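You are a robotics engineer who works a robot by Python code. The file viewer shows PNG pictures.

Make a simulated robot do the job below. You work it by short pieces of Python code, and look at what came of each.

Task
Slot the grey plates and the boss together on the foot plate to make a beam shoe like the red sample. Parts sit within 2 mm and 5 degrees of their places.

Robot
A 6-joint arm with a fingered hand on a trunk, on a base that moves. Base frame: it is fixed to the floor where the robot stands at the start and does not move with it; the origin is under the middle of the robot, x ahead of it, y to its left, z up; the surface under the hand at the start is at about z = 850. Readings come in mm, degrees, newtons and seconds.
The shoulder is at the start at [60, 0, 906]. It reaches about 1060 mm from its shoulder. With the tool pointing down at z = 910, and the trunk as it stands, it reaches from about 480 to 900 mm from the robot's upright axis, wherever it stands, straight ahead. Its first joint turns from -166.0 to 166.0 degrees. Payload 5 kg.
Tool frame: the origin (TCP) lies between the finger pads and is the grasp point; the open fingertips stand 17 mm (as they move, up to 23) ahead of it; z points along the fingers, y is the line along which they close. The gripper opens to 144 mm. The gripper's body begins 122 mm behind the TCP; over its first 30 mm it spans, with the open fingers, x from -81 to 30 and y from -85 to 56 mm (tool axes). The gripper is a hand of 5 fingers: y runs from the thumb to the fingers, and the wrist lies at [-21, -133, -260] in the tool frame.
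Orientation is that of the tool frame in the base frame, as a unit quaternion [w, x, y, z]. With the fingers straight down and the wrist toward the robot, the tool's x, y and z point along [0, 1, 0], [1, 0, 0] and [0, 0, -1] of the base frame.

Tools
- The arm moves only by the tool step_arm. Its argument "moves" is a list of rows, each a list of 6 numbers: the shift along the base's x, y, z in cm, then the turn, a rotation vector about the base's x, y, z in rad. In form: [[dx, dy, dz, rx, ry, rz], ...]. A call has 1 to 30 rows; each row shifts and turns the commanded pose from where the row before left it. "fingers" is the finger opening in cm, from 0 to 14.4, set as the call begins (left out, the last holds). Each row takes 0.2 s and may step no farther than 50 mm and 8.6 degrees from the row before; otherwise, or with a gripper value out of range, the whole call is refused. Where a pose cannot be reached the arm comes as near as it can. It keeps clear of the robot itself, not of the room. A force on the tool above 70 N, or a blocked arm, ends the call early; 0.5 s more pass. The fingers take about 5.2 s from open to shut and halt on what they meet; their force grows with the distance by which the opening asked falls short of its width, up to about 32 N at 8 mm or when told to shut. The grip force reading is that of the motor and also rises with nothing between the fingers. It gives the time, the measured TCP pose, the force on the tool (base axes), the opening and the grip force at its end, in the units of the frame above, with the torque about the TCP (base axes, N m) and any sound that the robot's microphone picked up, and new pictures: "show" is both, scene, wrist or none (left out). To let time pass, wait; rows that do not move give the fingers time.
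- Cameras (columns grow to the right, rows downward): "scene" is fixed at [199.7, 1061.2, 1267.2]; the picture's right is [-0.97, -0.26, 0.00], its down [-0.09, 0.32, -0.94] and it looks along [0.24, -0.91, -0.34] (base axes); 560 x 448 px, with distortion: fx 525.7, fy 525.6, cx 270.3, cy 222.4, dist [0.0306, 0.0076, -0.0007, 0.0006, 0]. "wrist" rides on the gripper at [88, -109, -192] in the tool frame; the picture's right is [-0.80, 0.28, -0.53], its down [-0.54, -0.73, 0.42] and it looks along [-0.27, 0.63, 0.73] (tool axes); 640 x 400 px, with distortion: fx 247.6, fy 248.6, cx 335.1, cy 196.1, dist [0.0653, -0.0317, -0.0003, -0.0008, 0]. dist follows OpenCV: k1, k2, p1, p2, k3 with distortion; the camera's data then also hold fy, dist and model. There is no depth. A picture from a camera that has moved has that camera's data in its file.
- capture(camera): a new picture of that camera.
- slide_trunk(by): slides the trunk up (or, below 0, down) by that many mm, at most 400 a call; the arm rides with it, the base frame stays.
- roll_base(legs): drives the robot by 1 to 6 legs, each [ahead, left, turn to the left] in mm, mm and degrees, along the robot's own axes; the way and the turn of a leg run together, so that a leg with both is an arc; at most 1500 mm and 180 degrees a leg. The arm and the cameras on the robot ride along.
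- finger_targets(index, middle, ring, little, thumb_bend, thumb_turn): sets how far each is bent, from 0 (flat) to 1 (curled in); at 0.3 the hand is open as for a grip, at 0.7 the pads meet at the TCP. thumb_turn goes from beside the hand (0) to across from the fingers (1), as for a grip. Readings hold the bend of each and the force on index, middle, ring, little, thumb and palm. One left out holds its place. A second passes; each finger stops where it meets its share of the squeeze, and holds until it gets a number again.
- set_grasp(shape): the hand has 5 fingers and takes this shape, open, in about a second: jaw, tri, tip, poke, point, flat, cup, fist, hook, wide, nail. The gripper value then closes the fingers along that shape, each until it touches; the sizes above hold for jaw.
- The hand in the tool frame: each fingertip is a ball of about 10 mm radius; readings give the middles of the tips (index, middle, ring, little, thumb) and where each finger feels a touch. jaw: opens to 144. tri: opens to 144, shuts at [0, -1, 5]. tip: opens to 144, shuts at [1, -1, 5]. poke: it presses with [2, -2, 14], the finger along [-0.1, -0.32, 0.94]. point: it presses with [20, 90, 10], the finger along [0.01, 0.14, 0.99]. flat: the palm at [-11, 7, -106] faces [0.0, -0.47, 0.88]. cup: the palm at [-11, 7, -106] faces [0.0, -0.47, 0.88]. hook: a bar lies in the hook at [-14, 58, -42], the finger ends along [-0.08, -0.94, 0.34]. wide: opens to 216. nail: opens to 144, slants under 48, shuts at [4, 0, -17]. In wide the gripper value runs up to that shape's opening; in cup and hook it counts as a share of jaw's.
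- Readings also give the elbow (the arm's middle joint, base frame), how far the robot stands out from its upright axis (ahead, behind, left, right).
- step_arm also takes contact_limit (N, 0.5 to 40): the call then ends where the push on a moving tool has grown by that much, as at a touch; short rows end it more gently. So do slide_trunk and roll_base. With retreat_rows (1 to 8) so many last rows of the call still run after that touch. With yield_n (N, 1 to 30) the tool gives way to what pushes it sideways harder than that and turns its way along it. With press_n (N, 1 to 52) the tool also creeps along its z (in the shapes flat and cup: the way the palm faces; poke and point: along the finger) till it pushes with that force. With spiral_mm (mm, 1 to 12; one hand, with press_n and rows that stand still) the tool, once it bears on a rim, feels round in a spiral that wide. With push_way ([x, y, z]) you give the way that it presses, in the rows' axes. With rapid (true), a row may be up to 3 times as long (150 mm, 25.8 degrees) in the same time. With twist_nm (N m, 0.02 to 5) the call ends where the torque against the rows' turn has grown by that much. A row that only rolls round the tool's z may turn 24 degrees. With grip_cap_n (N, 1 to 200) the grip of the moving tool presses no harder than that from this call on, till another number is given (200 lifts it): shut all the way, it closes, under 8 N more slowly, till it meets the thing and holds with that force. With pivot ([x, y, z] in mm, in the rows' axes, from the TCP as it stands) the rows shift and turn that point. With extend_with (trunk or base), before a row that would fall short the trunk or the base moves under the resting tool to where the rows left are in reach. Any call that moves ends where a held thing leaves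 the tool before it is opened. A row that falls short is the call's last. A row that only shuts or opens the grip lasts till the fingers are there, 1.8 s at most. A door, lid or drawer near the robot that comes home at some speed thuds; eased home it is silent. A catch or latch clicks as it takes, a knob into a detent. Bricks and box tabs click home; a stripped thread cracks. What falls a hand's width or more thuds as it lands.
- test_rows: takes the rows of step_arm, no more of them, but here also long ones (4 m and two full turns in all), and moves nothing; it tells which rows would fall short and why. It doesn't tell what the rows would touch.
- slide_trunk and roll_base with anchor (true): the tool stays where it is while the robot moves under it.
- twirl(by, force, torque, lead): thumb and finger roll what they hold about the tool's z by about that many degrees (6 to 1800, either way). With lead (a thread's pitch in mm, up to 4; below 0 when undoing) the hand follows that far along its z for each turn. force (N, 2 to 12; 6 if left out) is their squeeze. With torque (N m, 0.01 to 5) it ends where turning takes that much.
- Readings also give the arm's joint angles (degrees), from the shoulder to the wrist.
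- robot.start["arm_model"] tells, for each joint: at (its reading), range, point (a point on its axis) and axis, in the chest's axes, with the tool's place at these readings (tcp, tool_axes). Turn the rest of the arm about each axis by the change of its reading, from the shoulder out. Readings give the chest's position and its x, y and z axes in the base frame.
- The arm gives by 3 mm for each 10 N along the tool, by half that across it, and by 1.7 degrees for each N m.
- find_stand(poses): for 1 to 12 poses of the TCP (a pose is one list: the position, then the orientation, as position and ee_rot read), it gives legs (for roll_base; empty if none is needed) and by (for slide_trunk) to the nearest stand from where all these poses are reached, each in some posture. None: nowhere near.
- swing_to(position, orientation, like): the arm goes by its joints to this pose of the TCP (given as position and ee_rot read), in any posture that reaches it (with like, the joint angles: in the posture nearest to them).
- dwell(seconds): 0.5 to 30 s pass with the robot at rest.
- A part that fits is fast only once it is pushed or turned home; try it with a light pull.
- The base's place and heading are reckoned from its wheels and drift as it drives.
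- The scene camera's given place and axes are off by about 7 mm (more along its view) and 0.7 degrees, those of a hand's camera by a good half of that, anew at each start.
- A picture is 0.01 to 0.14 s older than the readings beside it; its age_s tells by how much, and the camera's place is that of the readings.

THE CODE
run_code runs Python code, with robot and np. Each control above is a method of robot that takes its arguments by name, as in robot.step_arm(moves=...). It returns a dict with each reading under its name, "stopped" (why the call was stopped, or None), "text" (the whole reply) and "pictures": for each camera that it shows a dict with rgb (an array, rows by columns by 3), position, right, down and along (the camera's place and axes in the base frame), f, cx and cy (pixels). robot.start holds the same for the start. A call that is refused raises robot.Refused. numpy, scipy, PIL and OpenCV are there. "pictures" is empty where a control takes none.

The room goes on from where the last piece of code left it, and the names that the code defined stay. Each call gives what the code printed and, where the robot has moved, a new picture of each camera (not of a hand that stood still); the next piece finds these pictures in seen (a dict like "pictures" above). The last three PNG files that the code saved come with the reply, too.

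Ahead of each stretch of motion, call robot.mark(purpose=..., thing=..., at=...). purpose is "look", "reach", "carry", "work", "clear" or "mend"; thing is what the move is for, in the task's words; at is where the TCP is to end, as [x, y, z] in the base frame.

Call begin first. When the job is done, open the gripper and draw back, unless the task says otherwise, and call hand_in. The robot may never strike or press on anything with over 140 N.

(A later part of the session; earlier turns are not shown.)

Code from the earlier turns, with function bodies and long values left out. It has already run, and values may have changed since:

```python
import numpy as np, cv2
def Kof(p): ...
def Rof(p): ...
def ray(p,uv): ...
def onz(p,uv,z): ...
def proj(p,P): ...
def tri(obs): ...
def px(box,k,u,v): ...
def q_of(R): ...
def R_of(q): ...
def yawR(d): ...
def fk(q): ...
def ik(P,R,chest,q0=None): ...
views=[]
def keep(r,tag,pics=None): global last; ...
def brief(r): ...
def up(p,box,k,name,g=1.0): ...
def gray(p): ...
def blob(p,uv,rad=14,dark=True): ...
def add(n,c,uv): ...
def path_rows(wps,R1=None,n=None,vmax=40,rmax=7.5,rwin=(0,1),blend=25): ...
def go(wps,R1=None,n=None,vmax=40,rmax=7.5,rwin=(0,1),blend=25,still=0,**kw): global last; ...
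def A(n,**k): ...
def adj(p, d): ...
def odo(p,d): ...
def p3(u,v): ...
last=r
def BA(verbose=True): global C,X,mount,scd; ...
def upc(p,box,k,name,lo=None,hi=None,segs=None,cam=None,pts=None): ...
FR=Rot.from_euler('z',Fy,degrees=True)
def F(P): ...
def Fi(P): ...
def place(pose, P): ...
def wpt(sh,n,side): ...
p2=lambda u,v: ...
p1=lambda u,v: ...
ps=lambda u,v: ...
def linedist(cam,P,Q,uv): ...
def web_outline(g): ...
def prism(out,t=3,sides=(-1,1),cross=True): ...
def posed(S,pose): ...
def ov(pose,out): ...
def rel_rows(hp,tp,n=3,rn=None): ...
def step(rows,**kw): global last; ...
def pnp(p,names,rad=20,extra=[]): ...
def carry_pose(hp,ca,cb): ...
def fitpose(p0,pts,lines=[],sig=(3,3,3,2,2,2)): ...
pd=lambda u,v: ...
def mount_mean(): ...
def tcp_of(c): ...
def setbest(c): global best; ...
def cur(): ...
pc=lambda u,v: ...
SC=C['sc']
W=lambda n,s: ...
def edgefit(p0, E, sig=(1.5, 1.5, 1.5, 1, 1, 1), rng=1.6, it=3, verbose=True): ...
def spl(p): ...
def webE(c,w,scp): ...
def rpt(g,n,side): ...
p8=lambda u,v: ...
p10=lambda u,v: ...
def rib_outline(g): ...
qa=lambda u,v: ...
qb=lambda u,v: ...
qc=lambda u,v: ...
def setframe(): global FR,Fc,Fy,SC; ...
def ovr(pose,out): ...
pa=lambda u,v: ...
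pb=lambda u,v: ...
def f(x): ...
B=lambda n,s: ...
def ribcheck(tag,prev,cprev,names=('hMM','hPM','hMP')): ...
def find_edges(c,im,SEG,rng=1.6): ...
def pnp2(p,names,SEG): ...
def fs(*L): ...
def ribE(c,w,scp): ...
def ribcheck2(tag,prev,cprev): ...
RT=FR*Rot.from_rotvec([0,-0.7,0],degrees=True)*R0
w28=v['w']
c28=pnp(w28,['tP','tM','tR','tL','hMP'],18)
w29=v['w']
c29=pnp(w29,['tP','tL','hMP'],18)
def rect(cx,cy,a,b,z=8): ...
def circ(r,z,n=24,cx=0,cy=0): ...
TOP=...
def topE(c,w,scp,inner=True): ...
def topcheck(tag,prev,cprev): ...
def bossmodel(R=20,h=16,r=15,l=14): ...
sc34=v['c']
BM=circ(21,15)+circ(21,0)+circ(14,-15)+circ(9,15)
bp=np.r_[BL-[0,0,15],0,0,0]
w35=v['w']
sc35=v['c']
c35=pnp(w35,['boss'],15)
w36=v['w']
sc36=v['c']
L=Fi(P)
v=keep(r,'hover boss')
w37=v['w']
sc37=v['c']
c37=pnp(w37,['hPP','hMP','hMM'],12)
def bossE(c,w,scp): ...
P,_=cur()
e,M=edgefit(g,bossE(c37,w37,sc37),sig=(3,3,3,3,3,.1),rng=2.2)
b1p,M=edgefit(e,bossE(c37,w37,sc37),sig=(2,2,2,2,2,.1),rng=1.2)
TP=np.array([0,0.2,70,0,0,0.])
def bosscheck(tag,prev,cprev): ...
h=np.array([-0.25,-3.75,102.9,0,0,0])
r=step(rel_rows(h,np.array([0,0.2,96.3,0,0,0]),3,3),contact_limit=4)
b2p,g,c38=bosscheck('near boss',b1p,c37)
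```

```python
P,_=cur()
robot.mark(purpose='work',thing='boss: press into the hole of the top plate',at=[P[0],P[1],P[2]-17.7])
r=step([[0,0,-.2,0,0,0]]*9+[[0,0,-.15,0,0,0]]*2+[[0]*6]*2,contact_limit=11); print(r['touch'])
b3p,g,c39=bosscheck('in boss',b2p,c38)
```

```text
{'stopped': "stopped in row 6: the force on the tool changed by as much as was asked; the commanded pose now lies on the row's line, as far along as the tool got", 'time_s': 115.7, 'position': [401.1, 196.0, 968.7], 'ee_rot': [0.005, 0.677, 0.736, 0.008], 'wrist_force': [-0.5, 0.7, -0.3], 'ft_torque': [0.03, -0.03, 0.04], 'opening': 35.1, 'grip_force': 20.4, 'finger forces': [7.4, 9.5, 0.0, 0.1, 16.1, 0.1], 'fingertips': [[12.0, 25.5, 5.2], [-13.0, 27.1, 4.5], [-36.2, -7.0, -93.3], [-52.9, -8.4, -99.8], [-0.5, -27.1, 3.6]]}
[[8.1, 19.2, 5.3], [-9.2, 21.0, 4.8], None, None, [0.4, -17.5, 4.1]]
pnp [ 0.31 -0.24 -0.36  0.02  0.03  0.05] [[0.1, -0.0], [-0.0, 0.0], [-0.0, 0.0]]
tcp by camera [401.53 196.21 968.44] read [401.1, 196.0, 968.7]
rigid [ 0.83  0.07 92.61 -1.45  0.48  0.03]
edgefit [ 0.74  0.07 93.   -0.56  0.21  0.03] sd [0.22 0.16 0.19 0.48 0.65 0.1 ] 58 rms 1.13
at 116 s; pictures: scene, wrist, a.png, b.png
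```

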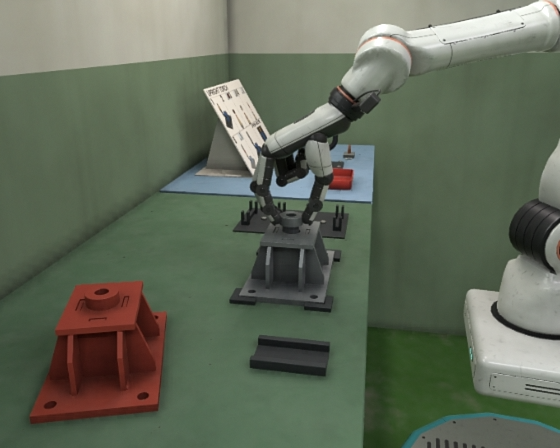

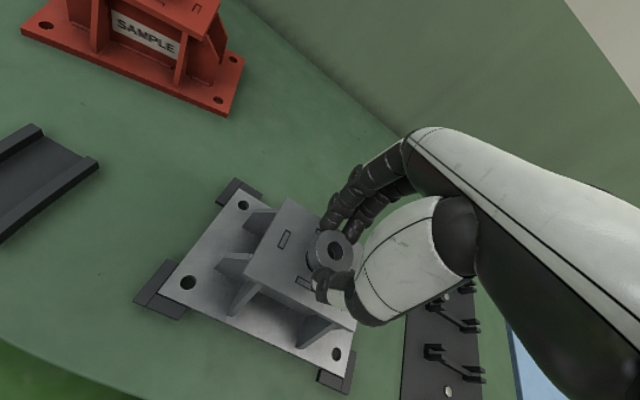

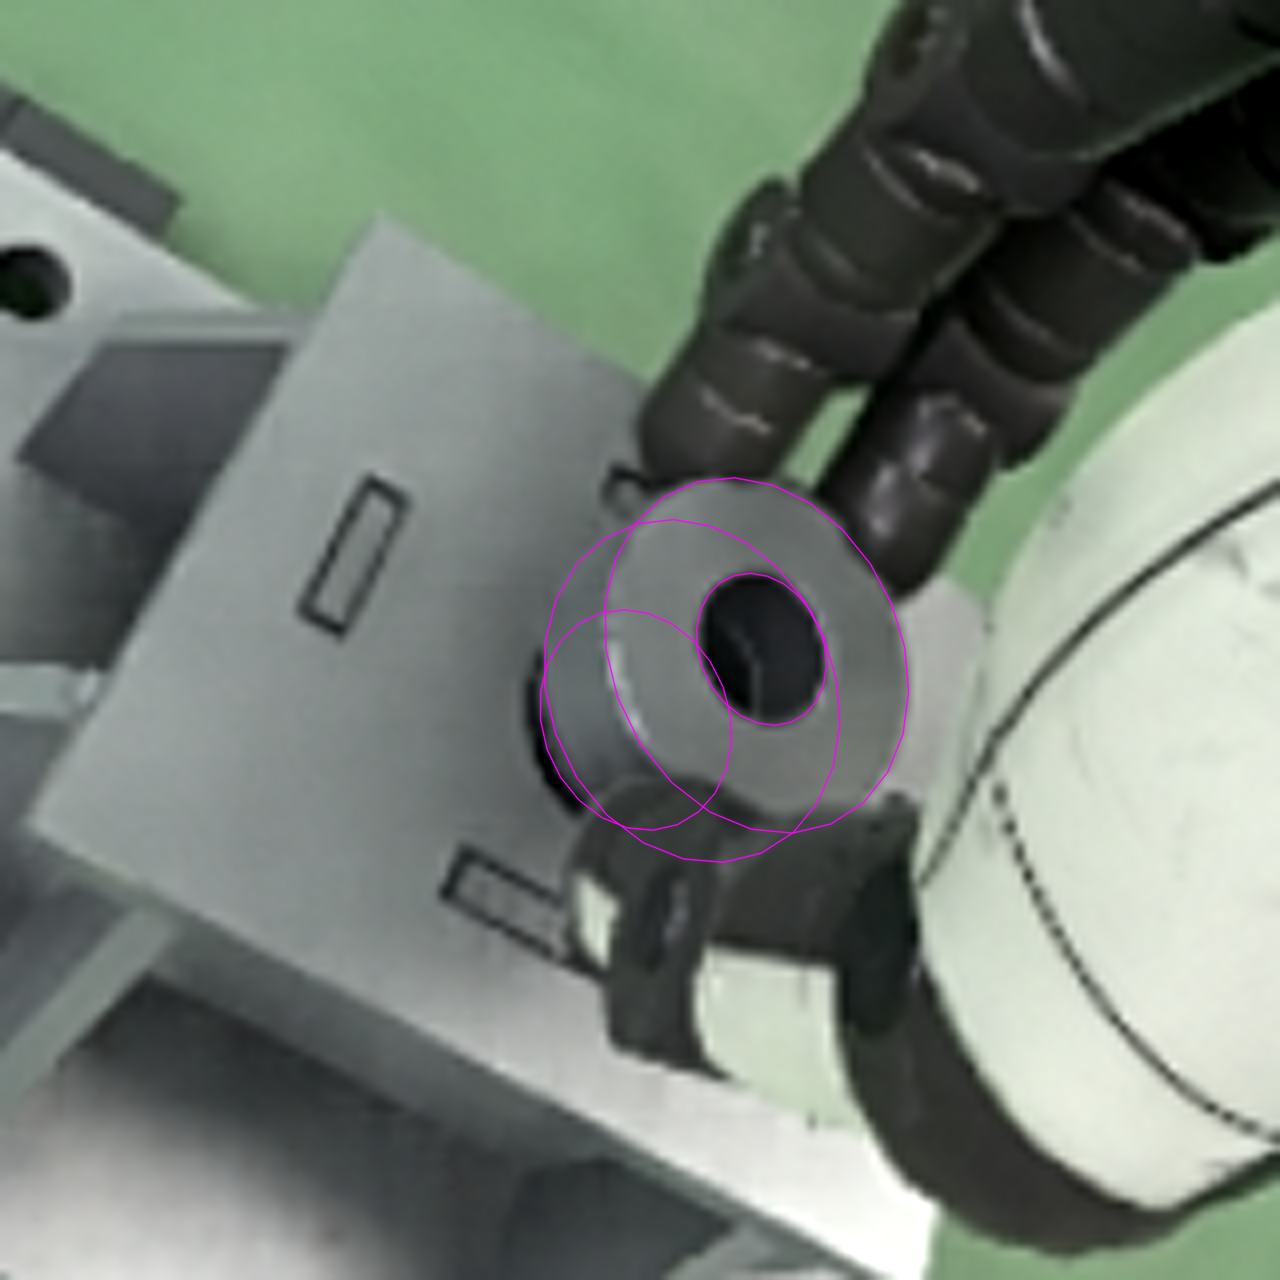

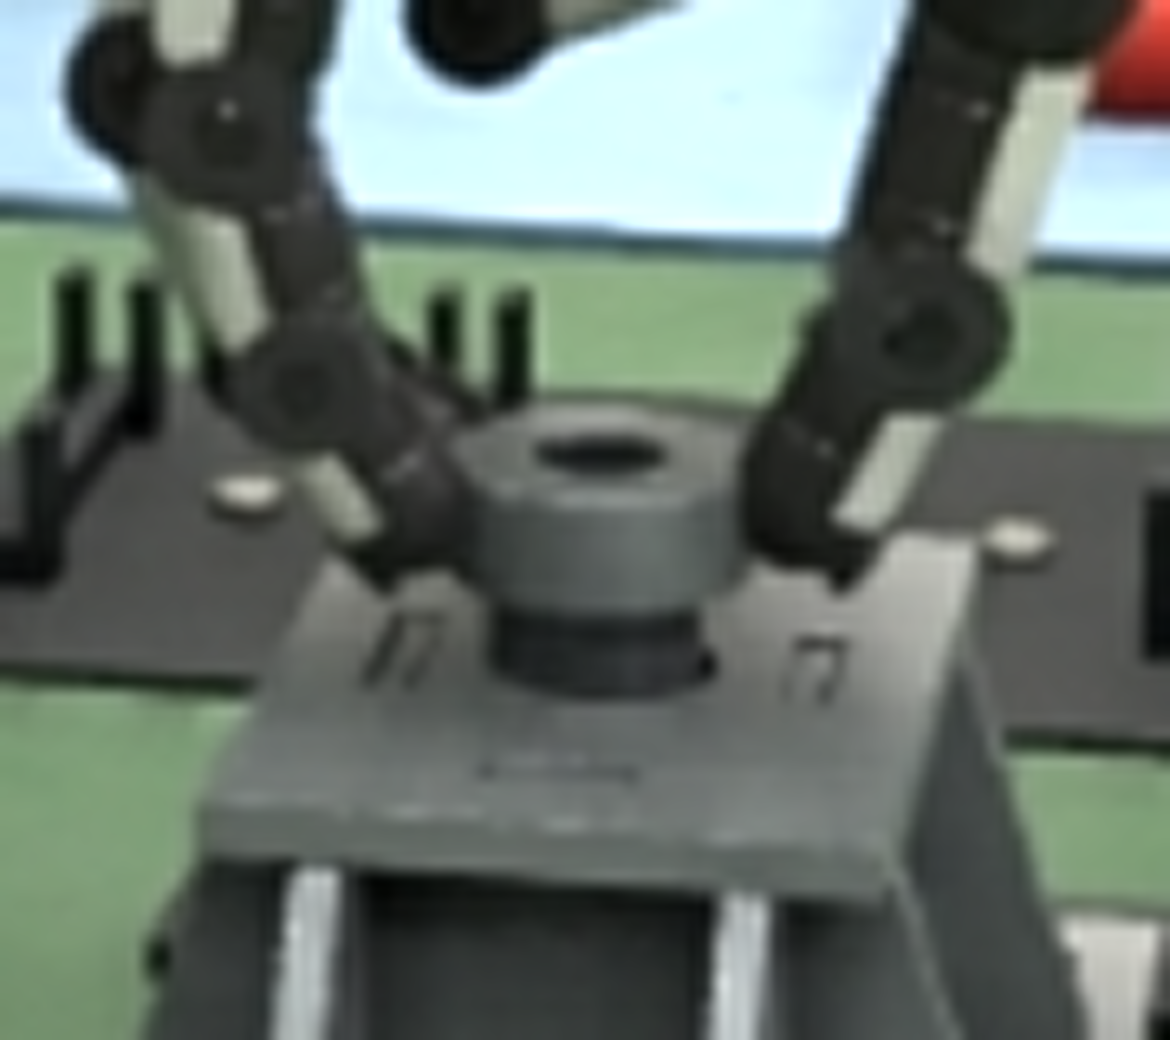

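```python
w39=views[-1]['w']; sc39=views[-1]['c']
O=rect(0,0,45,60)
def topE2(c,w,scp):
    spl(w);spl(scp)
    return [(c,w,*O[0],.02,.3,.3),(c,w,*O[3],.72,.97,.3),(SC,scp,*O[3],.03,.97,.25),(SC,scp,*O[2],.03,.97,.25),(SC,scp,*O[1],.1,.97,.3),(SC,scp,*O[0],.1,.9,.3)]+[(c,w,a,b,0,1,.3) for a,b in circ(15.4,8,16)[3:8]]+[(SC,scp,a,b,0,1,.3) for a,b in circ(15.4,8,16)]
tfin,M=edgefit(TP,topE2(c37,w37,sc34),rng=1.2)
upc(sc39,(275,205,310,240),30,'a.png',10,130,[((255,0,255),posed(circ(15,-15)+circ(21,0)+circ(9,15),b3p)),((0,255,255),posed(circ(15.4,8),tfin))],SC)
upc(w39,(295,222,362,285),18,'b.png',10,130,[((255,0,255),posed(circ(15,-15)+circ(21,0)+circ(21,15)+circ(9,15),b3p)),((0,255,255),posed(circ(15.4,8),tfin))],c39)
for q in (sc34,views[-2]['c'],sc39):
    print(gray(q)[[227,228,229,230,231],280:303].round(0).astype(int))
```

```text
edgefit [ 0.06  0.35 70.15 -0.24 -0.17  0.33] sd [0.14 0.18 0.14 0.15 0.31 0.26] 47 rms 0.56
[[132 135 134 135 136 137 138 138 139 138 142 137 134 135 143 140 139 142 140 139 139 139 139]
 [133 134 136 137 136 123 108  86  75  73  74  70  69  69  75  80 108 139 142 142 141 139 138]
 [134 134 136 119  82  60  56  51  50  48  47  46  46  46  45  44  50  60  79 122 141 141 139]
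 [133 134 127  82  49  47  52  52  53  51  50  49  48  48  47  46  42  36  36  61 124 140 139]
 [134 133 127  83  51  48  51  51  50  49  48  46  46  47  46  46  43  38  36  53 119 138 138]]
[[78 75 71 44 28 31 31 31 32 35 35 34 36 39 41 41 42 43 39 49 92 96 97]
 [74 73 66 40 28 32 33 33 36 39 40 40 43 49 51 50 48 47 44 49 91 94 94]
 [70 68 62 39 30 31 32 33 37 38 42 44 47 52 53 52 49 50 48 48 89 90 90]
 [67 65 56 33 27 30 32 34 38 41 44 46 49 53 53 54 51 50 44 33 78 88 88]
 [65 63 58 35 22 26 30 33 35 42 45 47 50 52 52 50 49 42 28 28 73 87 88]]
[[72 66 47 27 26 31 34 35 41 43 43 44 45 47 47 42 39 34 44 76 81 84 90]
 [69 64 47 27 25 27 29 29 31 31 30 30 32 34 34 32 32 31 42 76 82 83 87]
 [64 61 43 27 27 31 32 32 34 33 32 33 34 38 38 36 37 38 44 66 80 80 82]
 [62 59 41 26 28 31 31 31 33 36 37 39 42 45 45 43 44 43 42 36 70 80 81]
 [60 59 48 34 31 33 31 33 34 36 37 40 41 46 44 42 42 42 36 26 64 78 78]]
at 116 s; pictures: a.png, b.png
```

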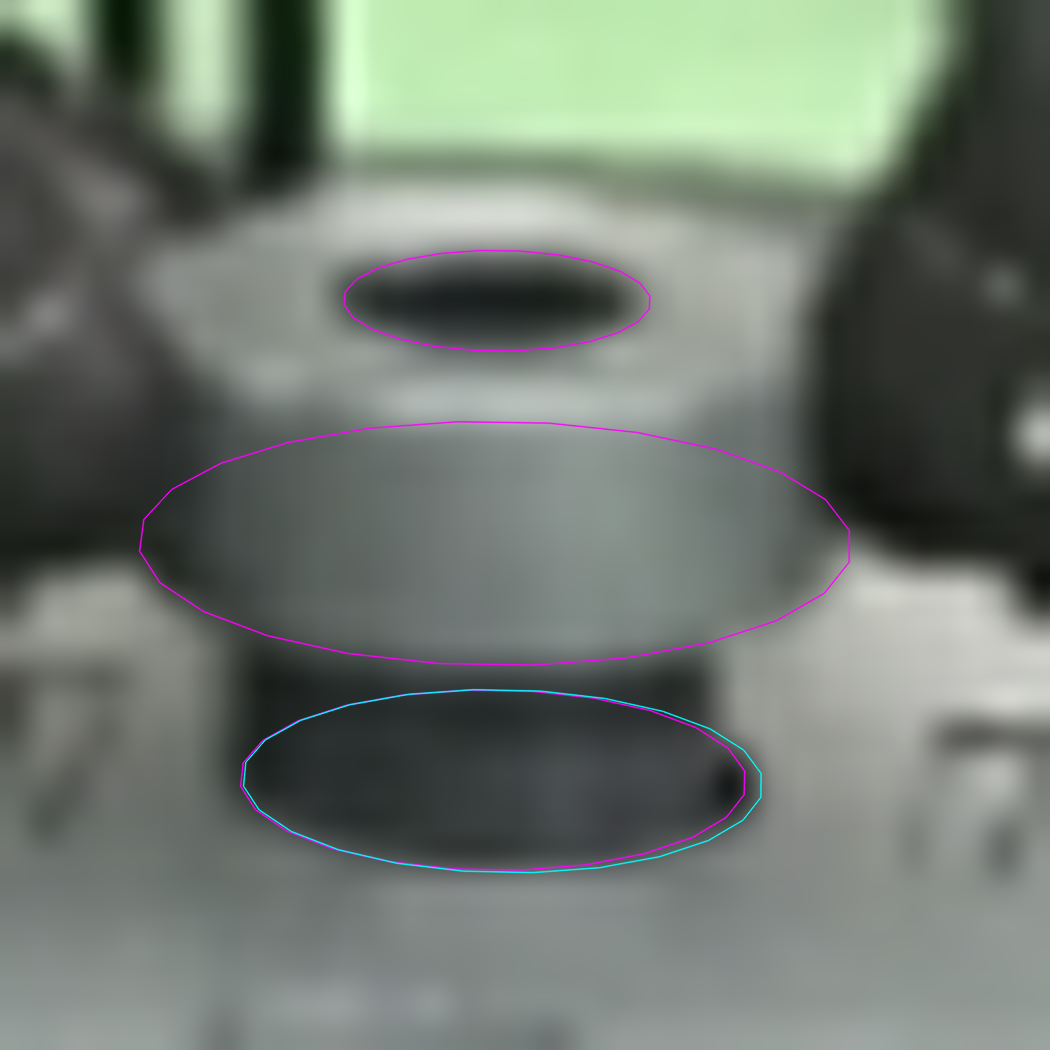

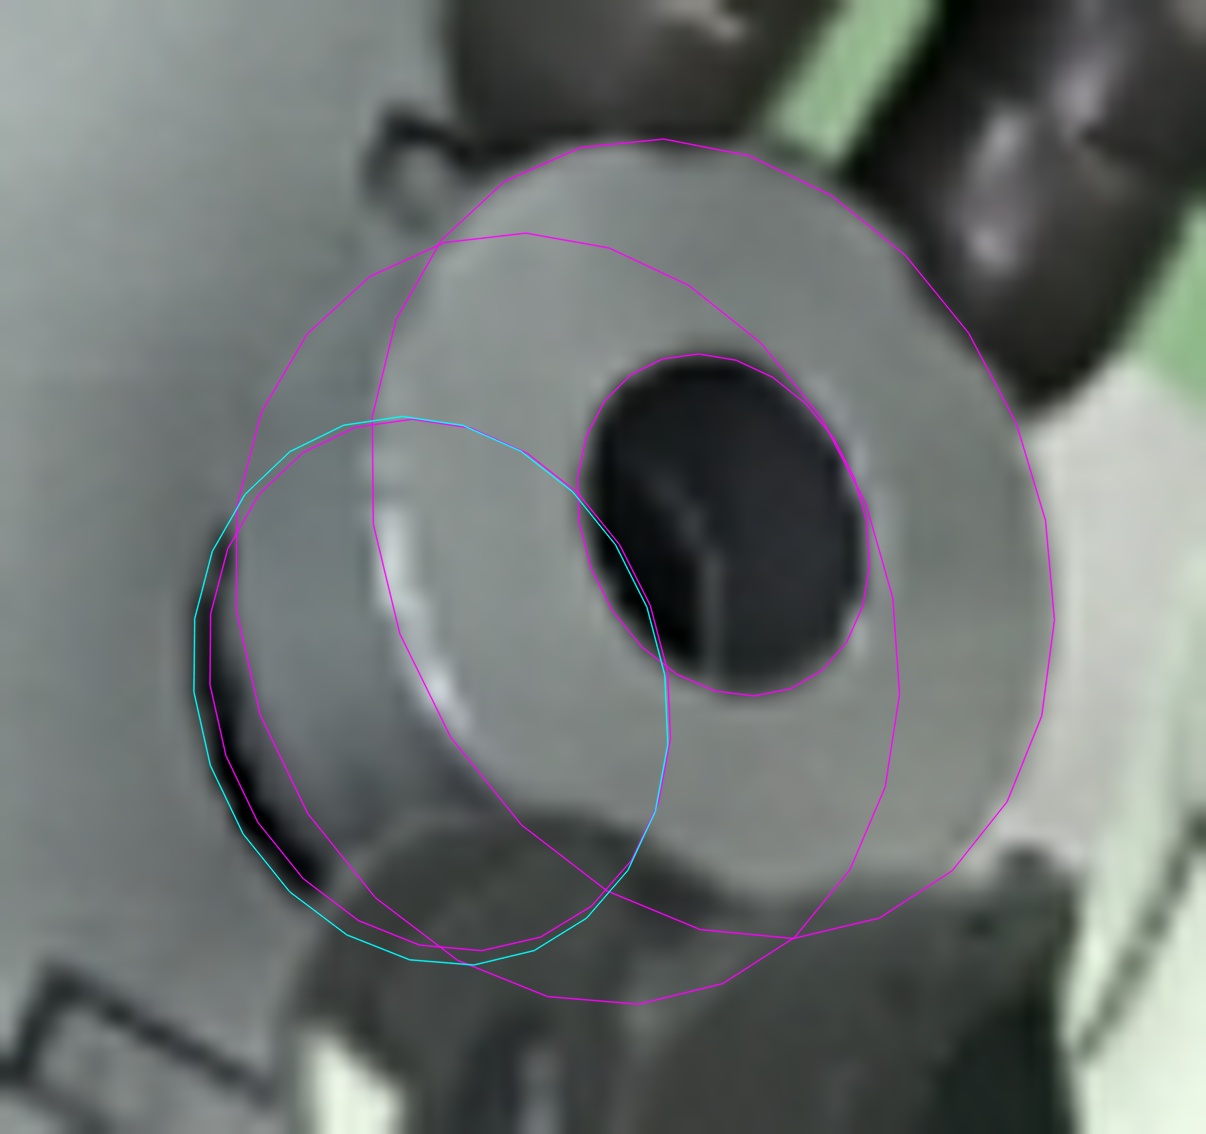

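```python
d=FR.apply([-1.7,0,0])/10
r=step([[d[0]/2,d[1]/2,.02,0,0,0],[d[0]/2,d[1]/2,0,0,0,0],[0,0,-.05,0,0,0],[0,0,-.1,0,0,0]]+[[0,0,-.2,0,0,0]]*8+[[0,0,-.1,0,0,0]]+[[0]*6]*2,contact_limit=11); print(r['touch'])
b4p,g,c40=bosscheck('in boss b',b3p,c39)
```

```text
{'stopped': "stopped in row 14: the force on the tool changed by as much as was asked; the commanded pose now lies on the row's line, as far along as the tool got", 'time_s': 119.0, 'position': [399.2, 195.7, 954.8], 'ee_rot': [0.002, 0.676, 0.737, 0.003], 'wrist_force': [0.1, -2.1, -1.2], 'ft_torque': [-0.02, 0.03, -0.02], 'opening': 34.4, 'grip_force': 20.0, 'finger forces': [9.7, 10.4, 0.1, 0.1, 18.1, 0.0], 'fingertips': [[12.1, 26.9, 5.9], [-12.4, 27.7, 5.3], [-36.1, -6.5, -92.0], [-52.9, -8.4, -99.8], [0.0, -25.9, 3.5]]}
[[8.3, 20.7, 5.0], [-10.4, 21.5, 5.1], None, None, [1.2, -19.2, 5.4]]
pnp [-0.07 -0.9   0.35  0.09 -0.02  0.01] [[-0.1, -0.1], [0.1, 0.0], [-0.0, 0.0]]
tcp by camera [399.9  196.85 955.42] read [399.2, 195.7, 954.8]
rigid [-1.01  0.77 79.98 -0.85  0.81  0.05]
edgefit [-0.59  0.75 79.46 -1.27  0.9   0.05] sd [0.22 0.15 0.19 0.45 0.68 0.1 ] 60 rms 0.96
at 119 s; pictures: scene, wrist, a.png, b.png
```

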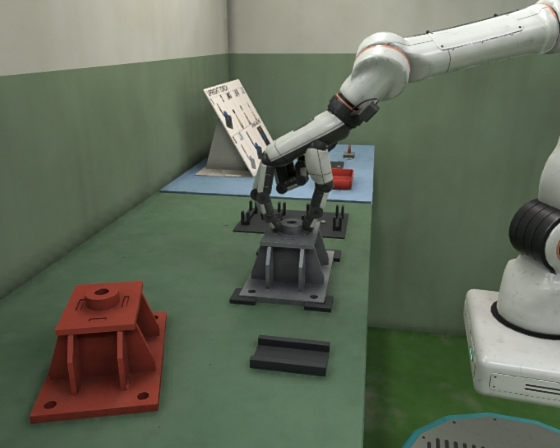

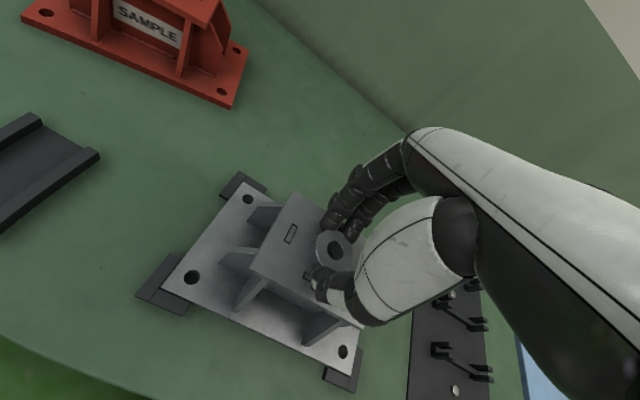

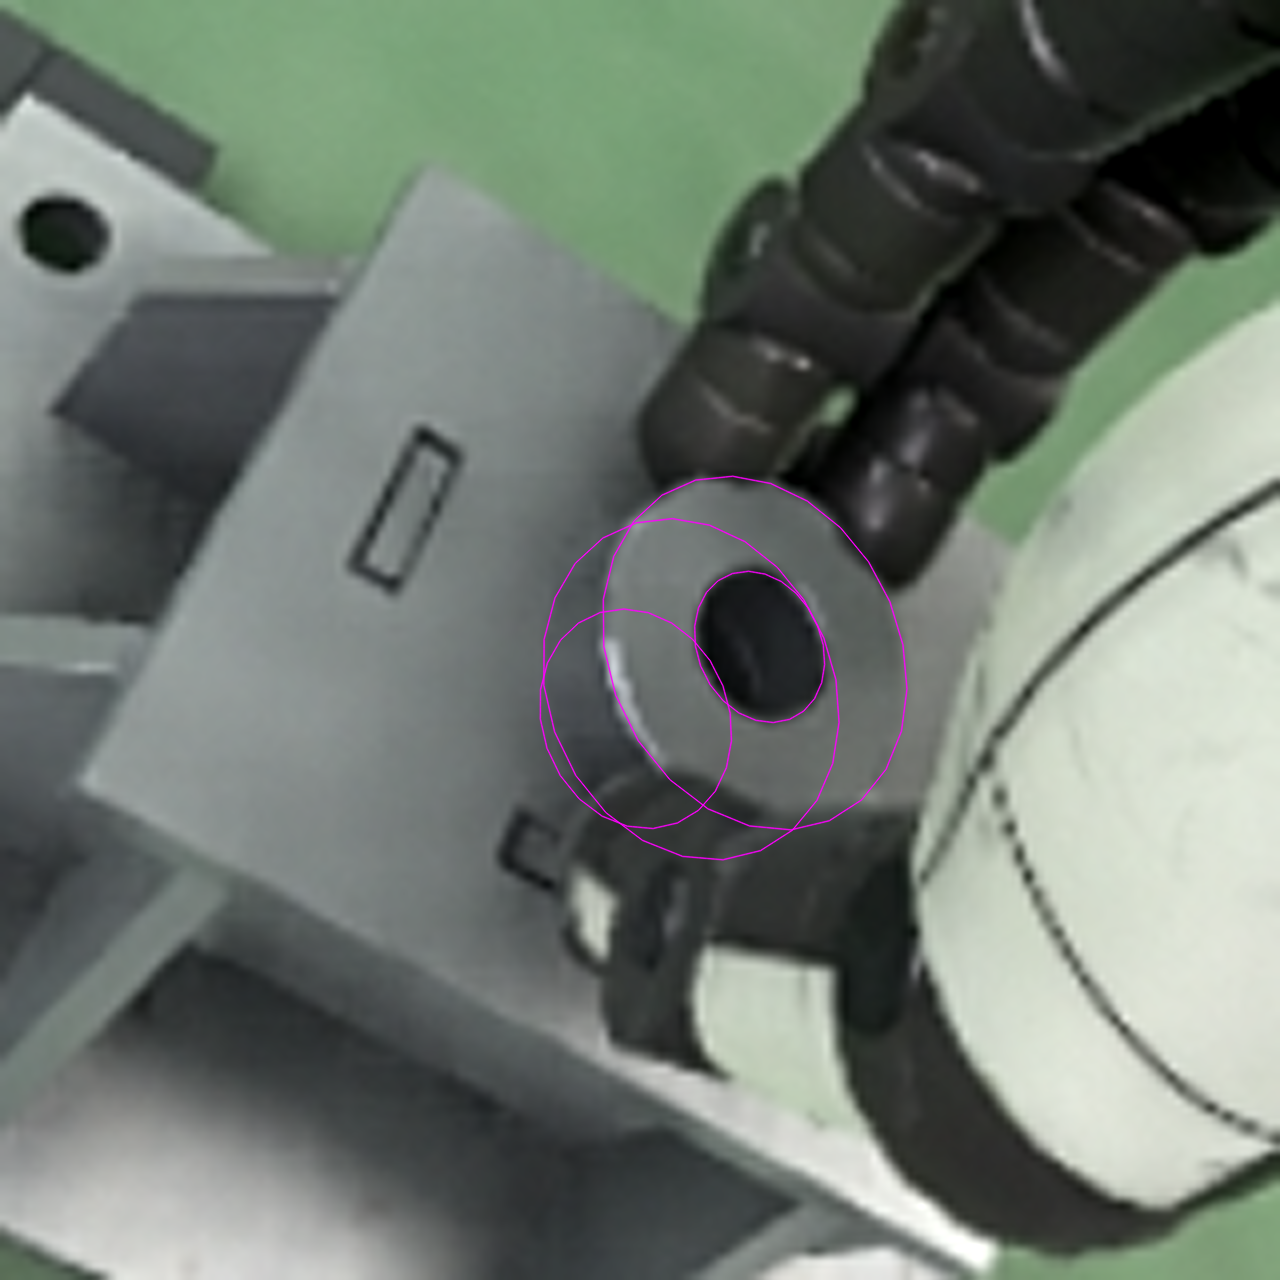

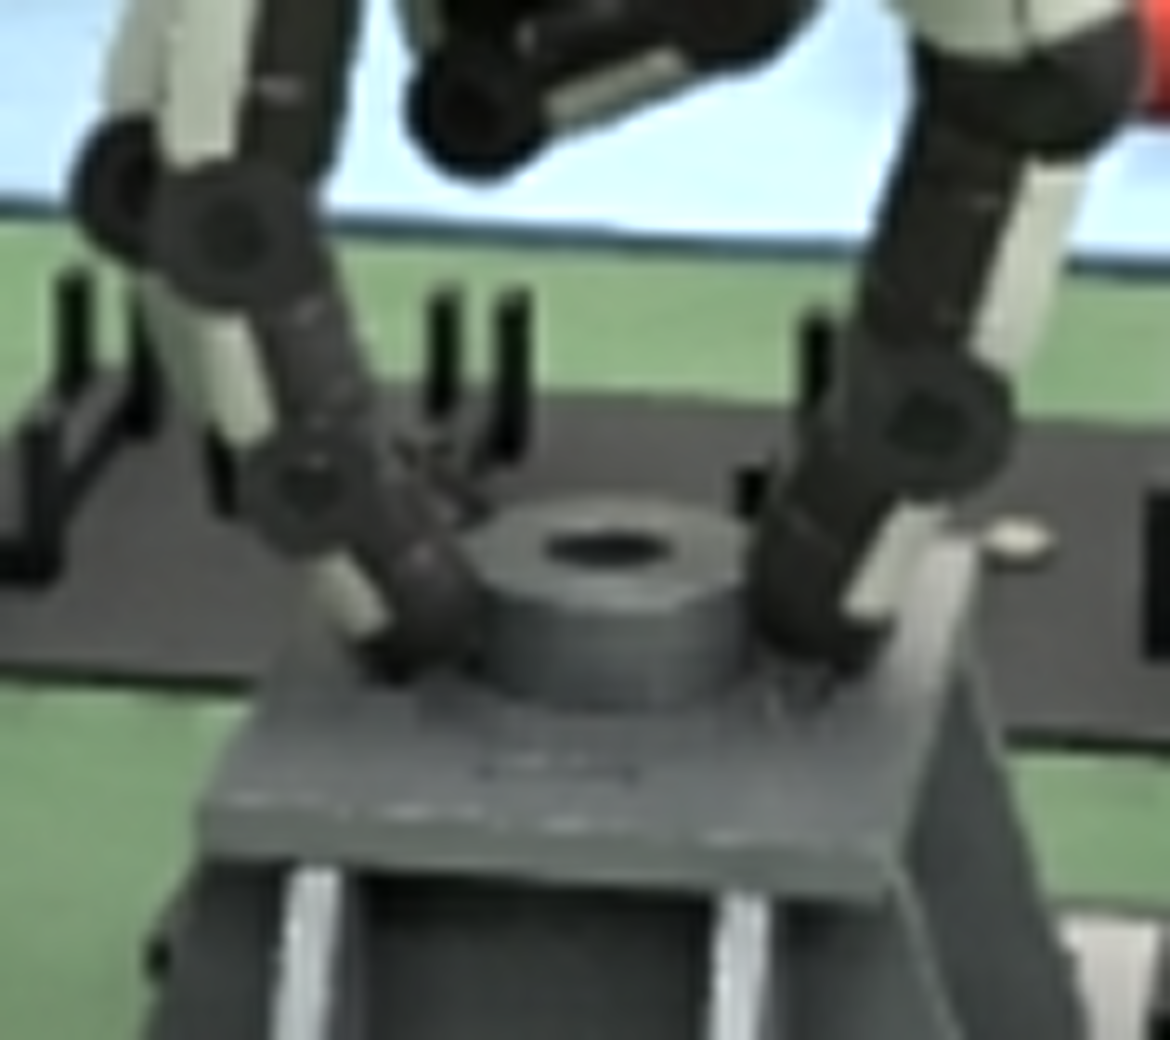

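```python
robot.mark(purpose='clear',thing='boss',at=[400,196,985])
r=step([[0]*6,[0]*6,[0,0,.1,0,0,0],[0,0,.4,0,0,0],[0,0,1.2,0,0,0],[0,0,1.3,0,0,0]],fingers=6.4,grip_cap_n=200)
v=keep(r,'released boss'); w41=v['w']; sc41=v['c']; c41=pnp(w41,['hPP','hMP','hMM'],12); setbest(c41)
e,M=edgefit([0,0.3,78.5,0,0,0],bossE(c41,w41,sc41),sig=(2,2,2,2,2,.1),rng=1.6); bf,M=edgefit(e,bossE(c41,w41,sc41),sig=(2,2,2,2,2,.1),rng=1.2)
upc(w41,(200,180,380,360),7,'a.png',10,150,[((255,0,255),posed(circ(21,15)+circ(9,15)+circ(21,0),np.array([0,.3,78,0,0,0])))],c41)
upc(sc41,(230,185,345,310),10,'b.png',10,170)
```

```text
{'stopped': None, 'time_s': 121.8, 'position': [398.6, 197.4, 985.1], 'ee_rot': [0.002, 0.676, 0.737, 0.004], 'wrist_force': [0.5, -1.2, -0.1], 'ft_torque': [0.01, 0.01, -0.02], 'opening': 65.1, 'grip_force': 0.1, 'finger forces': [0.0, 0.1, 0.1, 0.0, 0.0, 0.0], 'fingertips': [[11.7, 42.0, 5.9], [-11.6, 42.2, 4.8], [-35.4, -10.2, -77.2], [-50.5, -12.3, -87.5], [-0.2, -43.9, 4.5]]}
pnp [ 0.11  0.23 -0.5  -0.02  0.01  0.05] [[0.0, -0.1], [0.0, 0.0], [-0.0, 0.0]]
tcp by camera [398.9  196.63 984.97] read [398.6, 197.4, 985.1]
edgefit [ 0.36  0.47 78.9  -0.6  -0.84 -0.  ] sd [0.25 0.16 0.18 0.51 0.8  0.1 ] 60 rms 1.26
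edgefit [ 0.39  0.45 78.89 -0.62 -0.97 -0.  ] sd [0.25 0.16 0.18 0.5  0.79 0.1 ] 60 rms 1.22
at 122 s; pictures: scene, wrist, a.png, b.png
```

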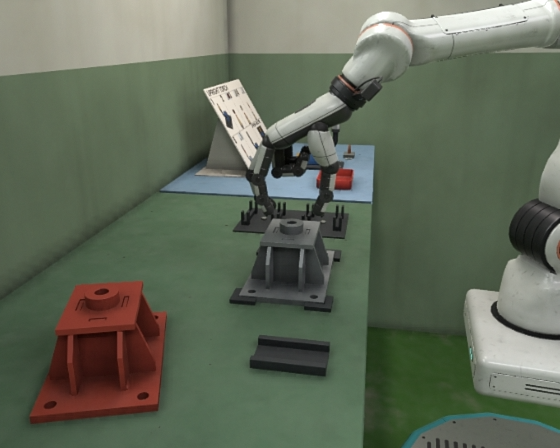

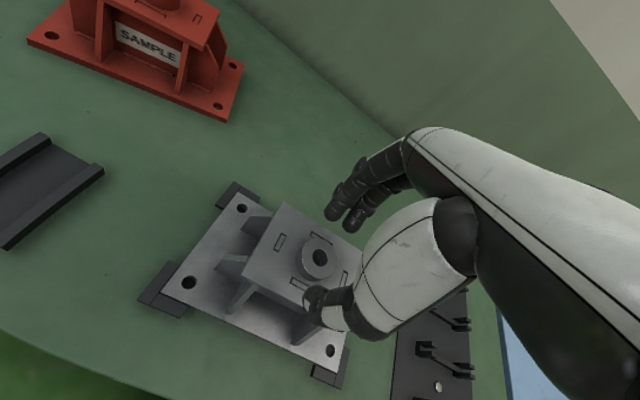

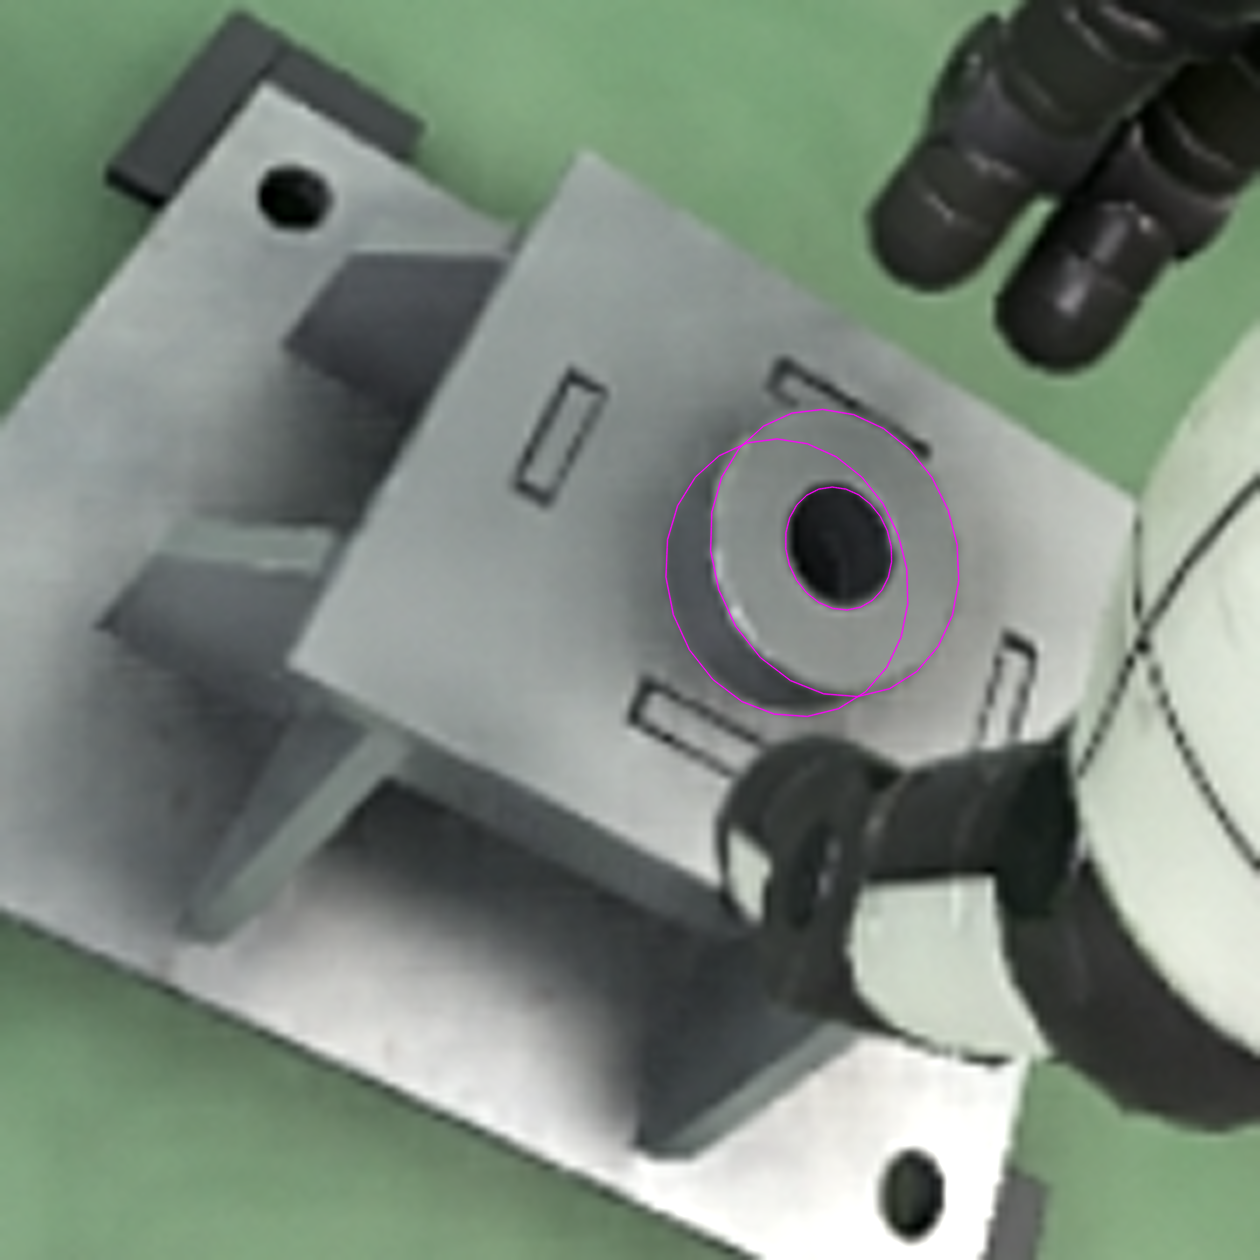

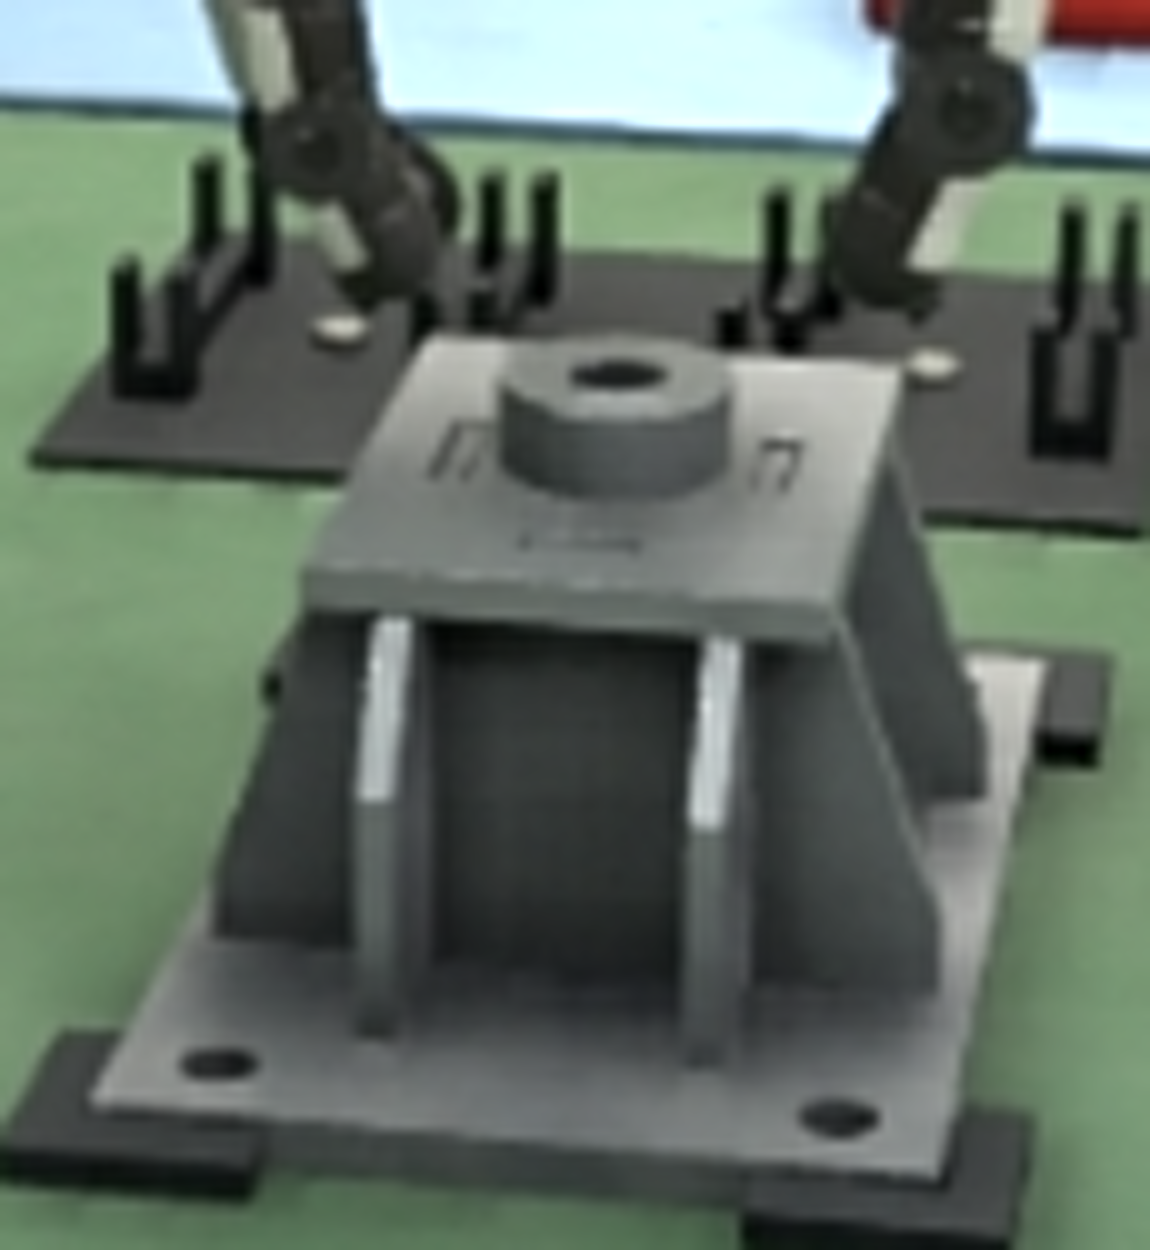

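```python
upc(w29,(255,5,425,160),8,'a.png',0,170)
upc(sc41,(25,275,175,425),8,'b.png',0,170)
mine,e=tri([(c41,blob(w41,proj(c41,F([0,0,93]))[0],13)),(SC,blob(sc41,proj(SC,F([0,0,93]))[0],6))]); print('my boss top',Fi(mine),e)
sb,e=tri([(c29,blob(w29,(390,47),9)),(c28,blob(w28,(367,74),8)),(SC,blob(sc41,(101,291),9))]); print('sample boss top',Fi(sb),e)
sh,e=tri([(c29,blob(w29,(284,96),9)),(c28,blob(w28,(272,118),8)),(SC,blob(sc41,(143,396),9))]); print('sample foot hole',Fi(sh),e)
```

```text
my boss top [ 0.01  0.97 94.18] [[0.1, -0.2], [0.1, 0.1]]
sample boss top [198.86 310.01  93.11] [[0.1, -0.2], [0.1, 0.0], [0.0, 0.2]]
sample foot hole [118.85 381.34  -0.91] [[-0.2, -0.0], [0.1, 0.1], [-0.1, -0.1]]
at 122 s; pictures: a.png, b.png
```

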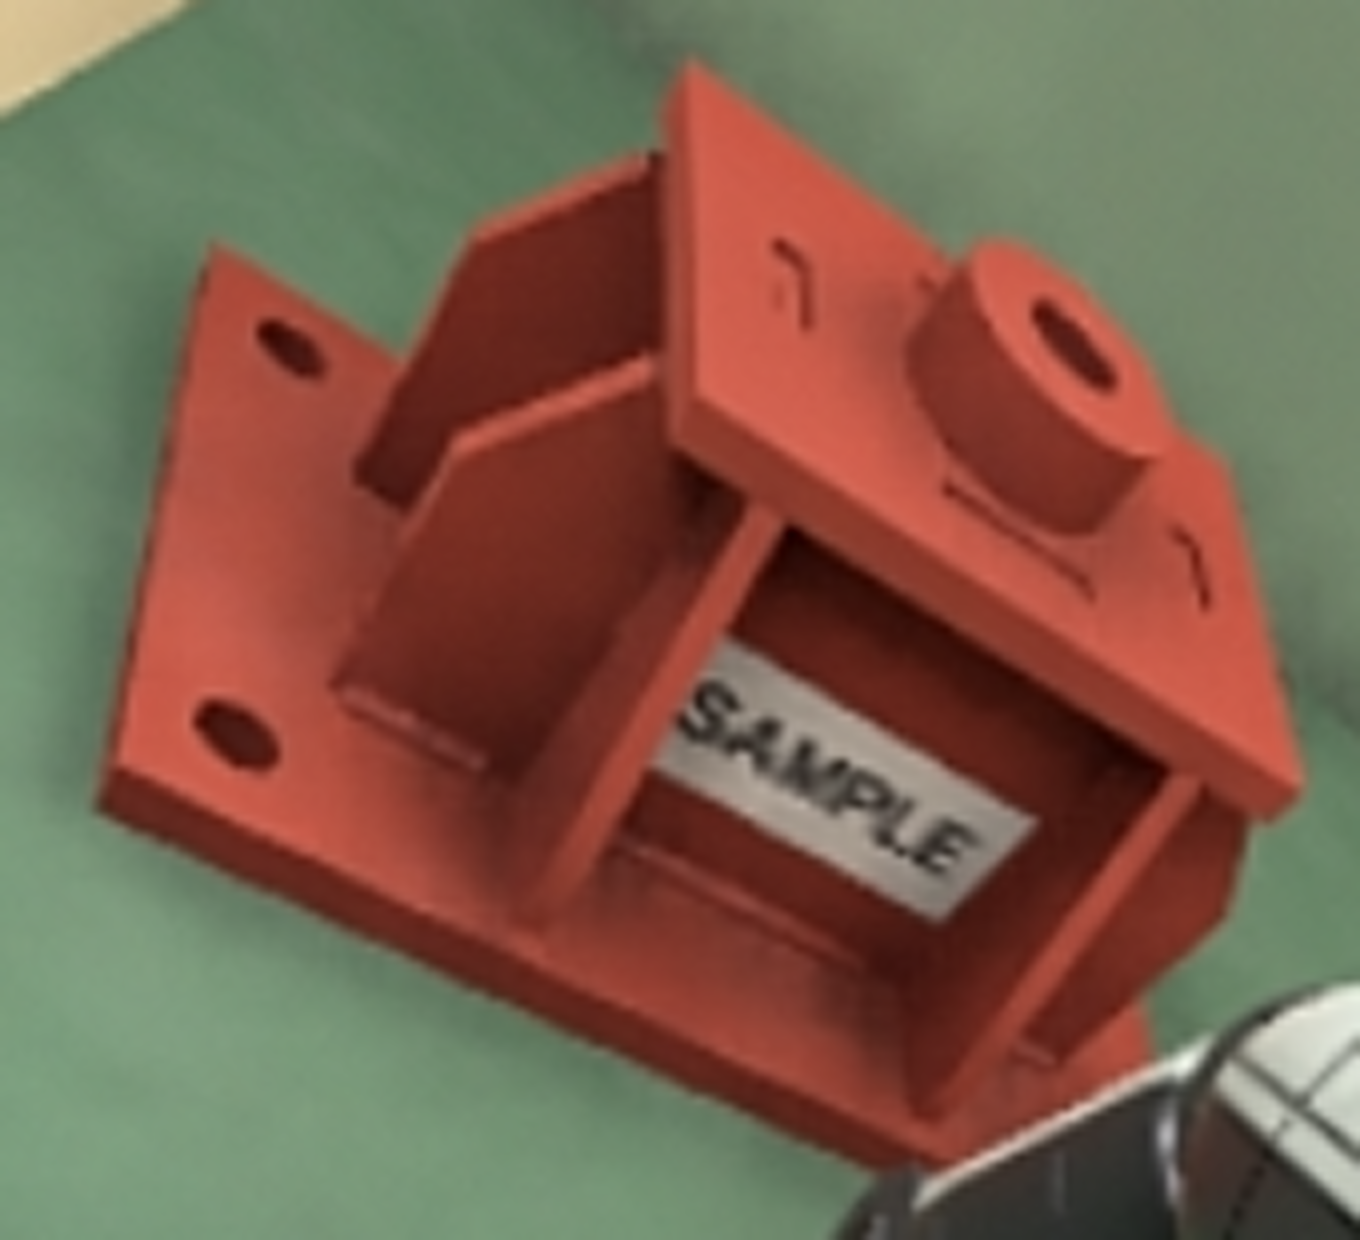

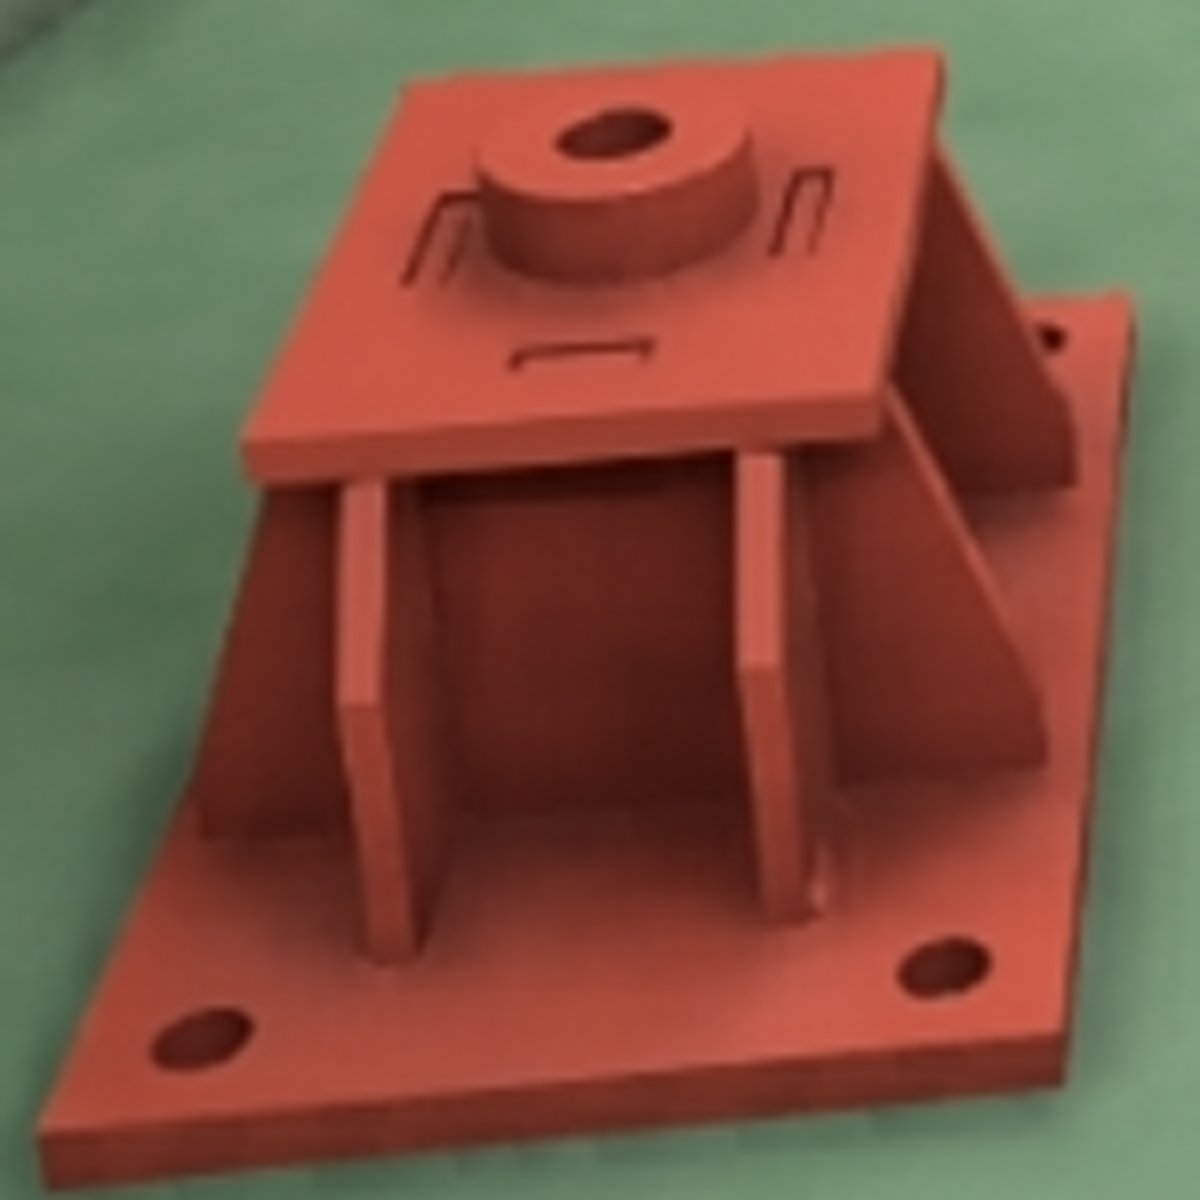

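```python
robot.mark(purpose='clear',thing='beam shoe',at=[400,196,1115])
r=go([(400,196,1115)],n=14,fingers=14.4)
v=keep(r,'final'); w42=v['w']; sc42=v['c']; c42=pnp(w42,['hPP','hMP'],9)
_=edgefit(TP,[e for e in topE2(c42,w42,sc42)[:6]],rng=1.2)
upc(w42,(170,215,350,375),7,'a.png',10,160)
upc(sc42,(225,195,350,315),9,'b.png',10,170)
```

```text
{'stopped': None, 'time_s': 124.9, 'position': [400.4, 195.6, 1115.9], 'ee_rot': [0.003, 0.676, 0.737, 0.003], 'wrist_force': [-0.2, 1.0, -0.1], 'ft_torque': [0.01, 0.01, 0.0], 'opening': 138.8, 'grip_force': 0.0, 'finger forces': [0.0, 0.0, 0.0, 0.1, 0.1, 0.0], 'fingertips': [[12.8, 81.9, 5.1], [-12.0, 82.1, 6.0], [-35.4, -10.2, -77.2], [-50.5, -12.3, -87.5], [0.0, -81.9, 2.8]]}
pnp [ 0.9  -0.4  -0.99  0.03  0.05  0.02] [[0.1, -0.2], [-0.1, 0.1]]
edgefit [ 0.19  0.14 70.13 -0.35 -0.3   0.17] sd [0.21 0.35 0.22 0.16 0.35 0.29] 23 rms 0.51
at 125 s; pictures: scene, wrist, a.png, b.png
```

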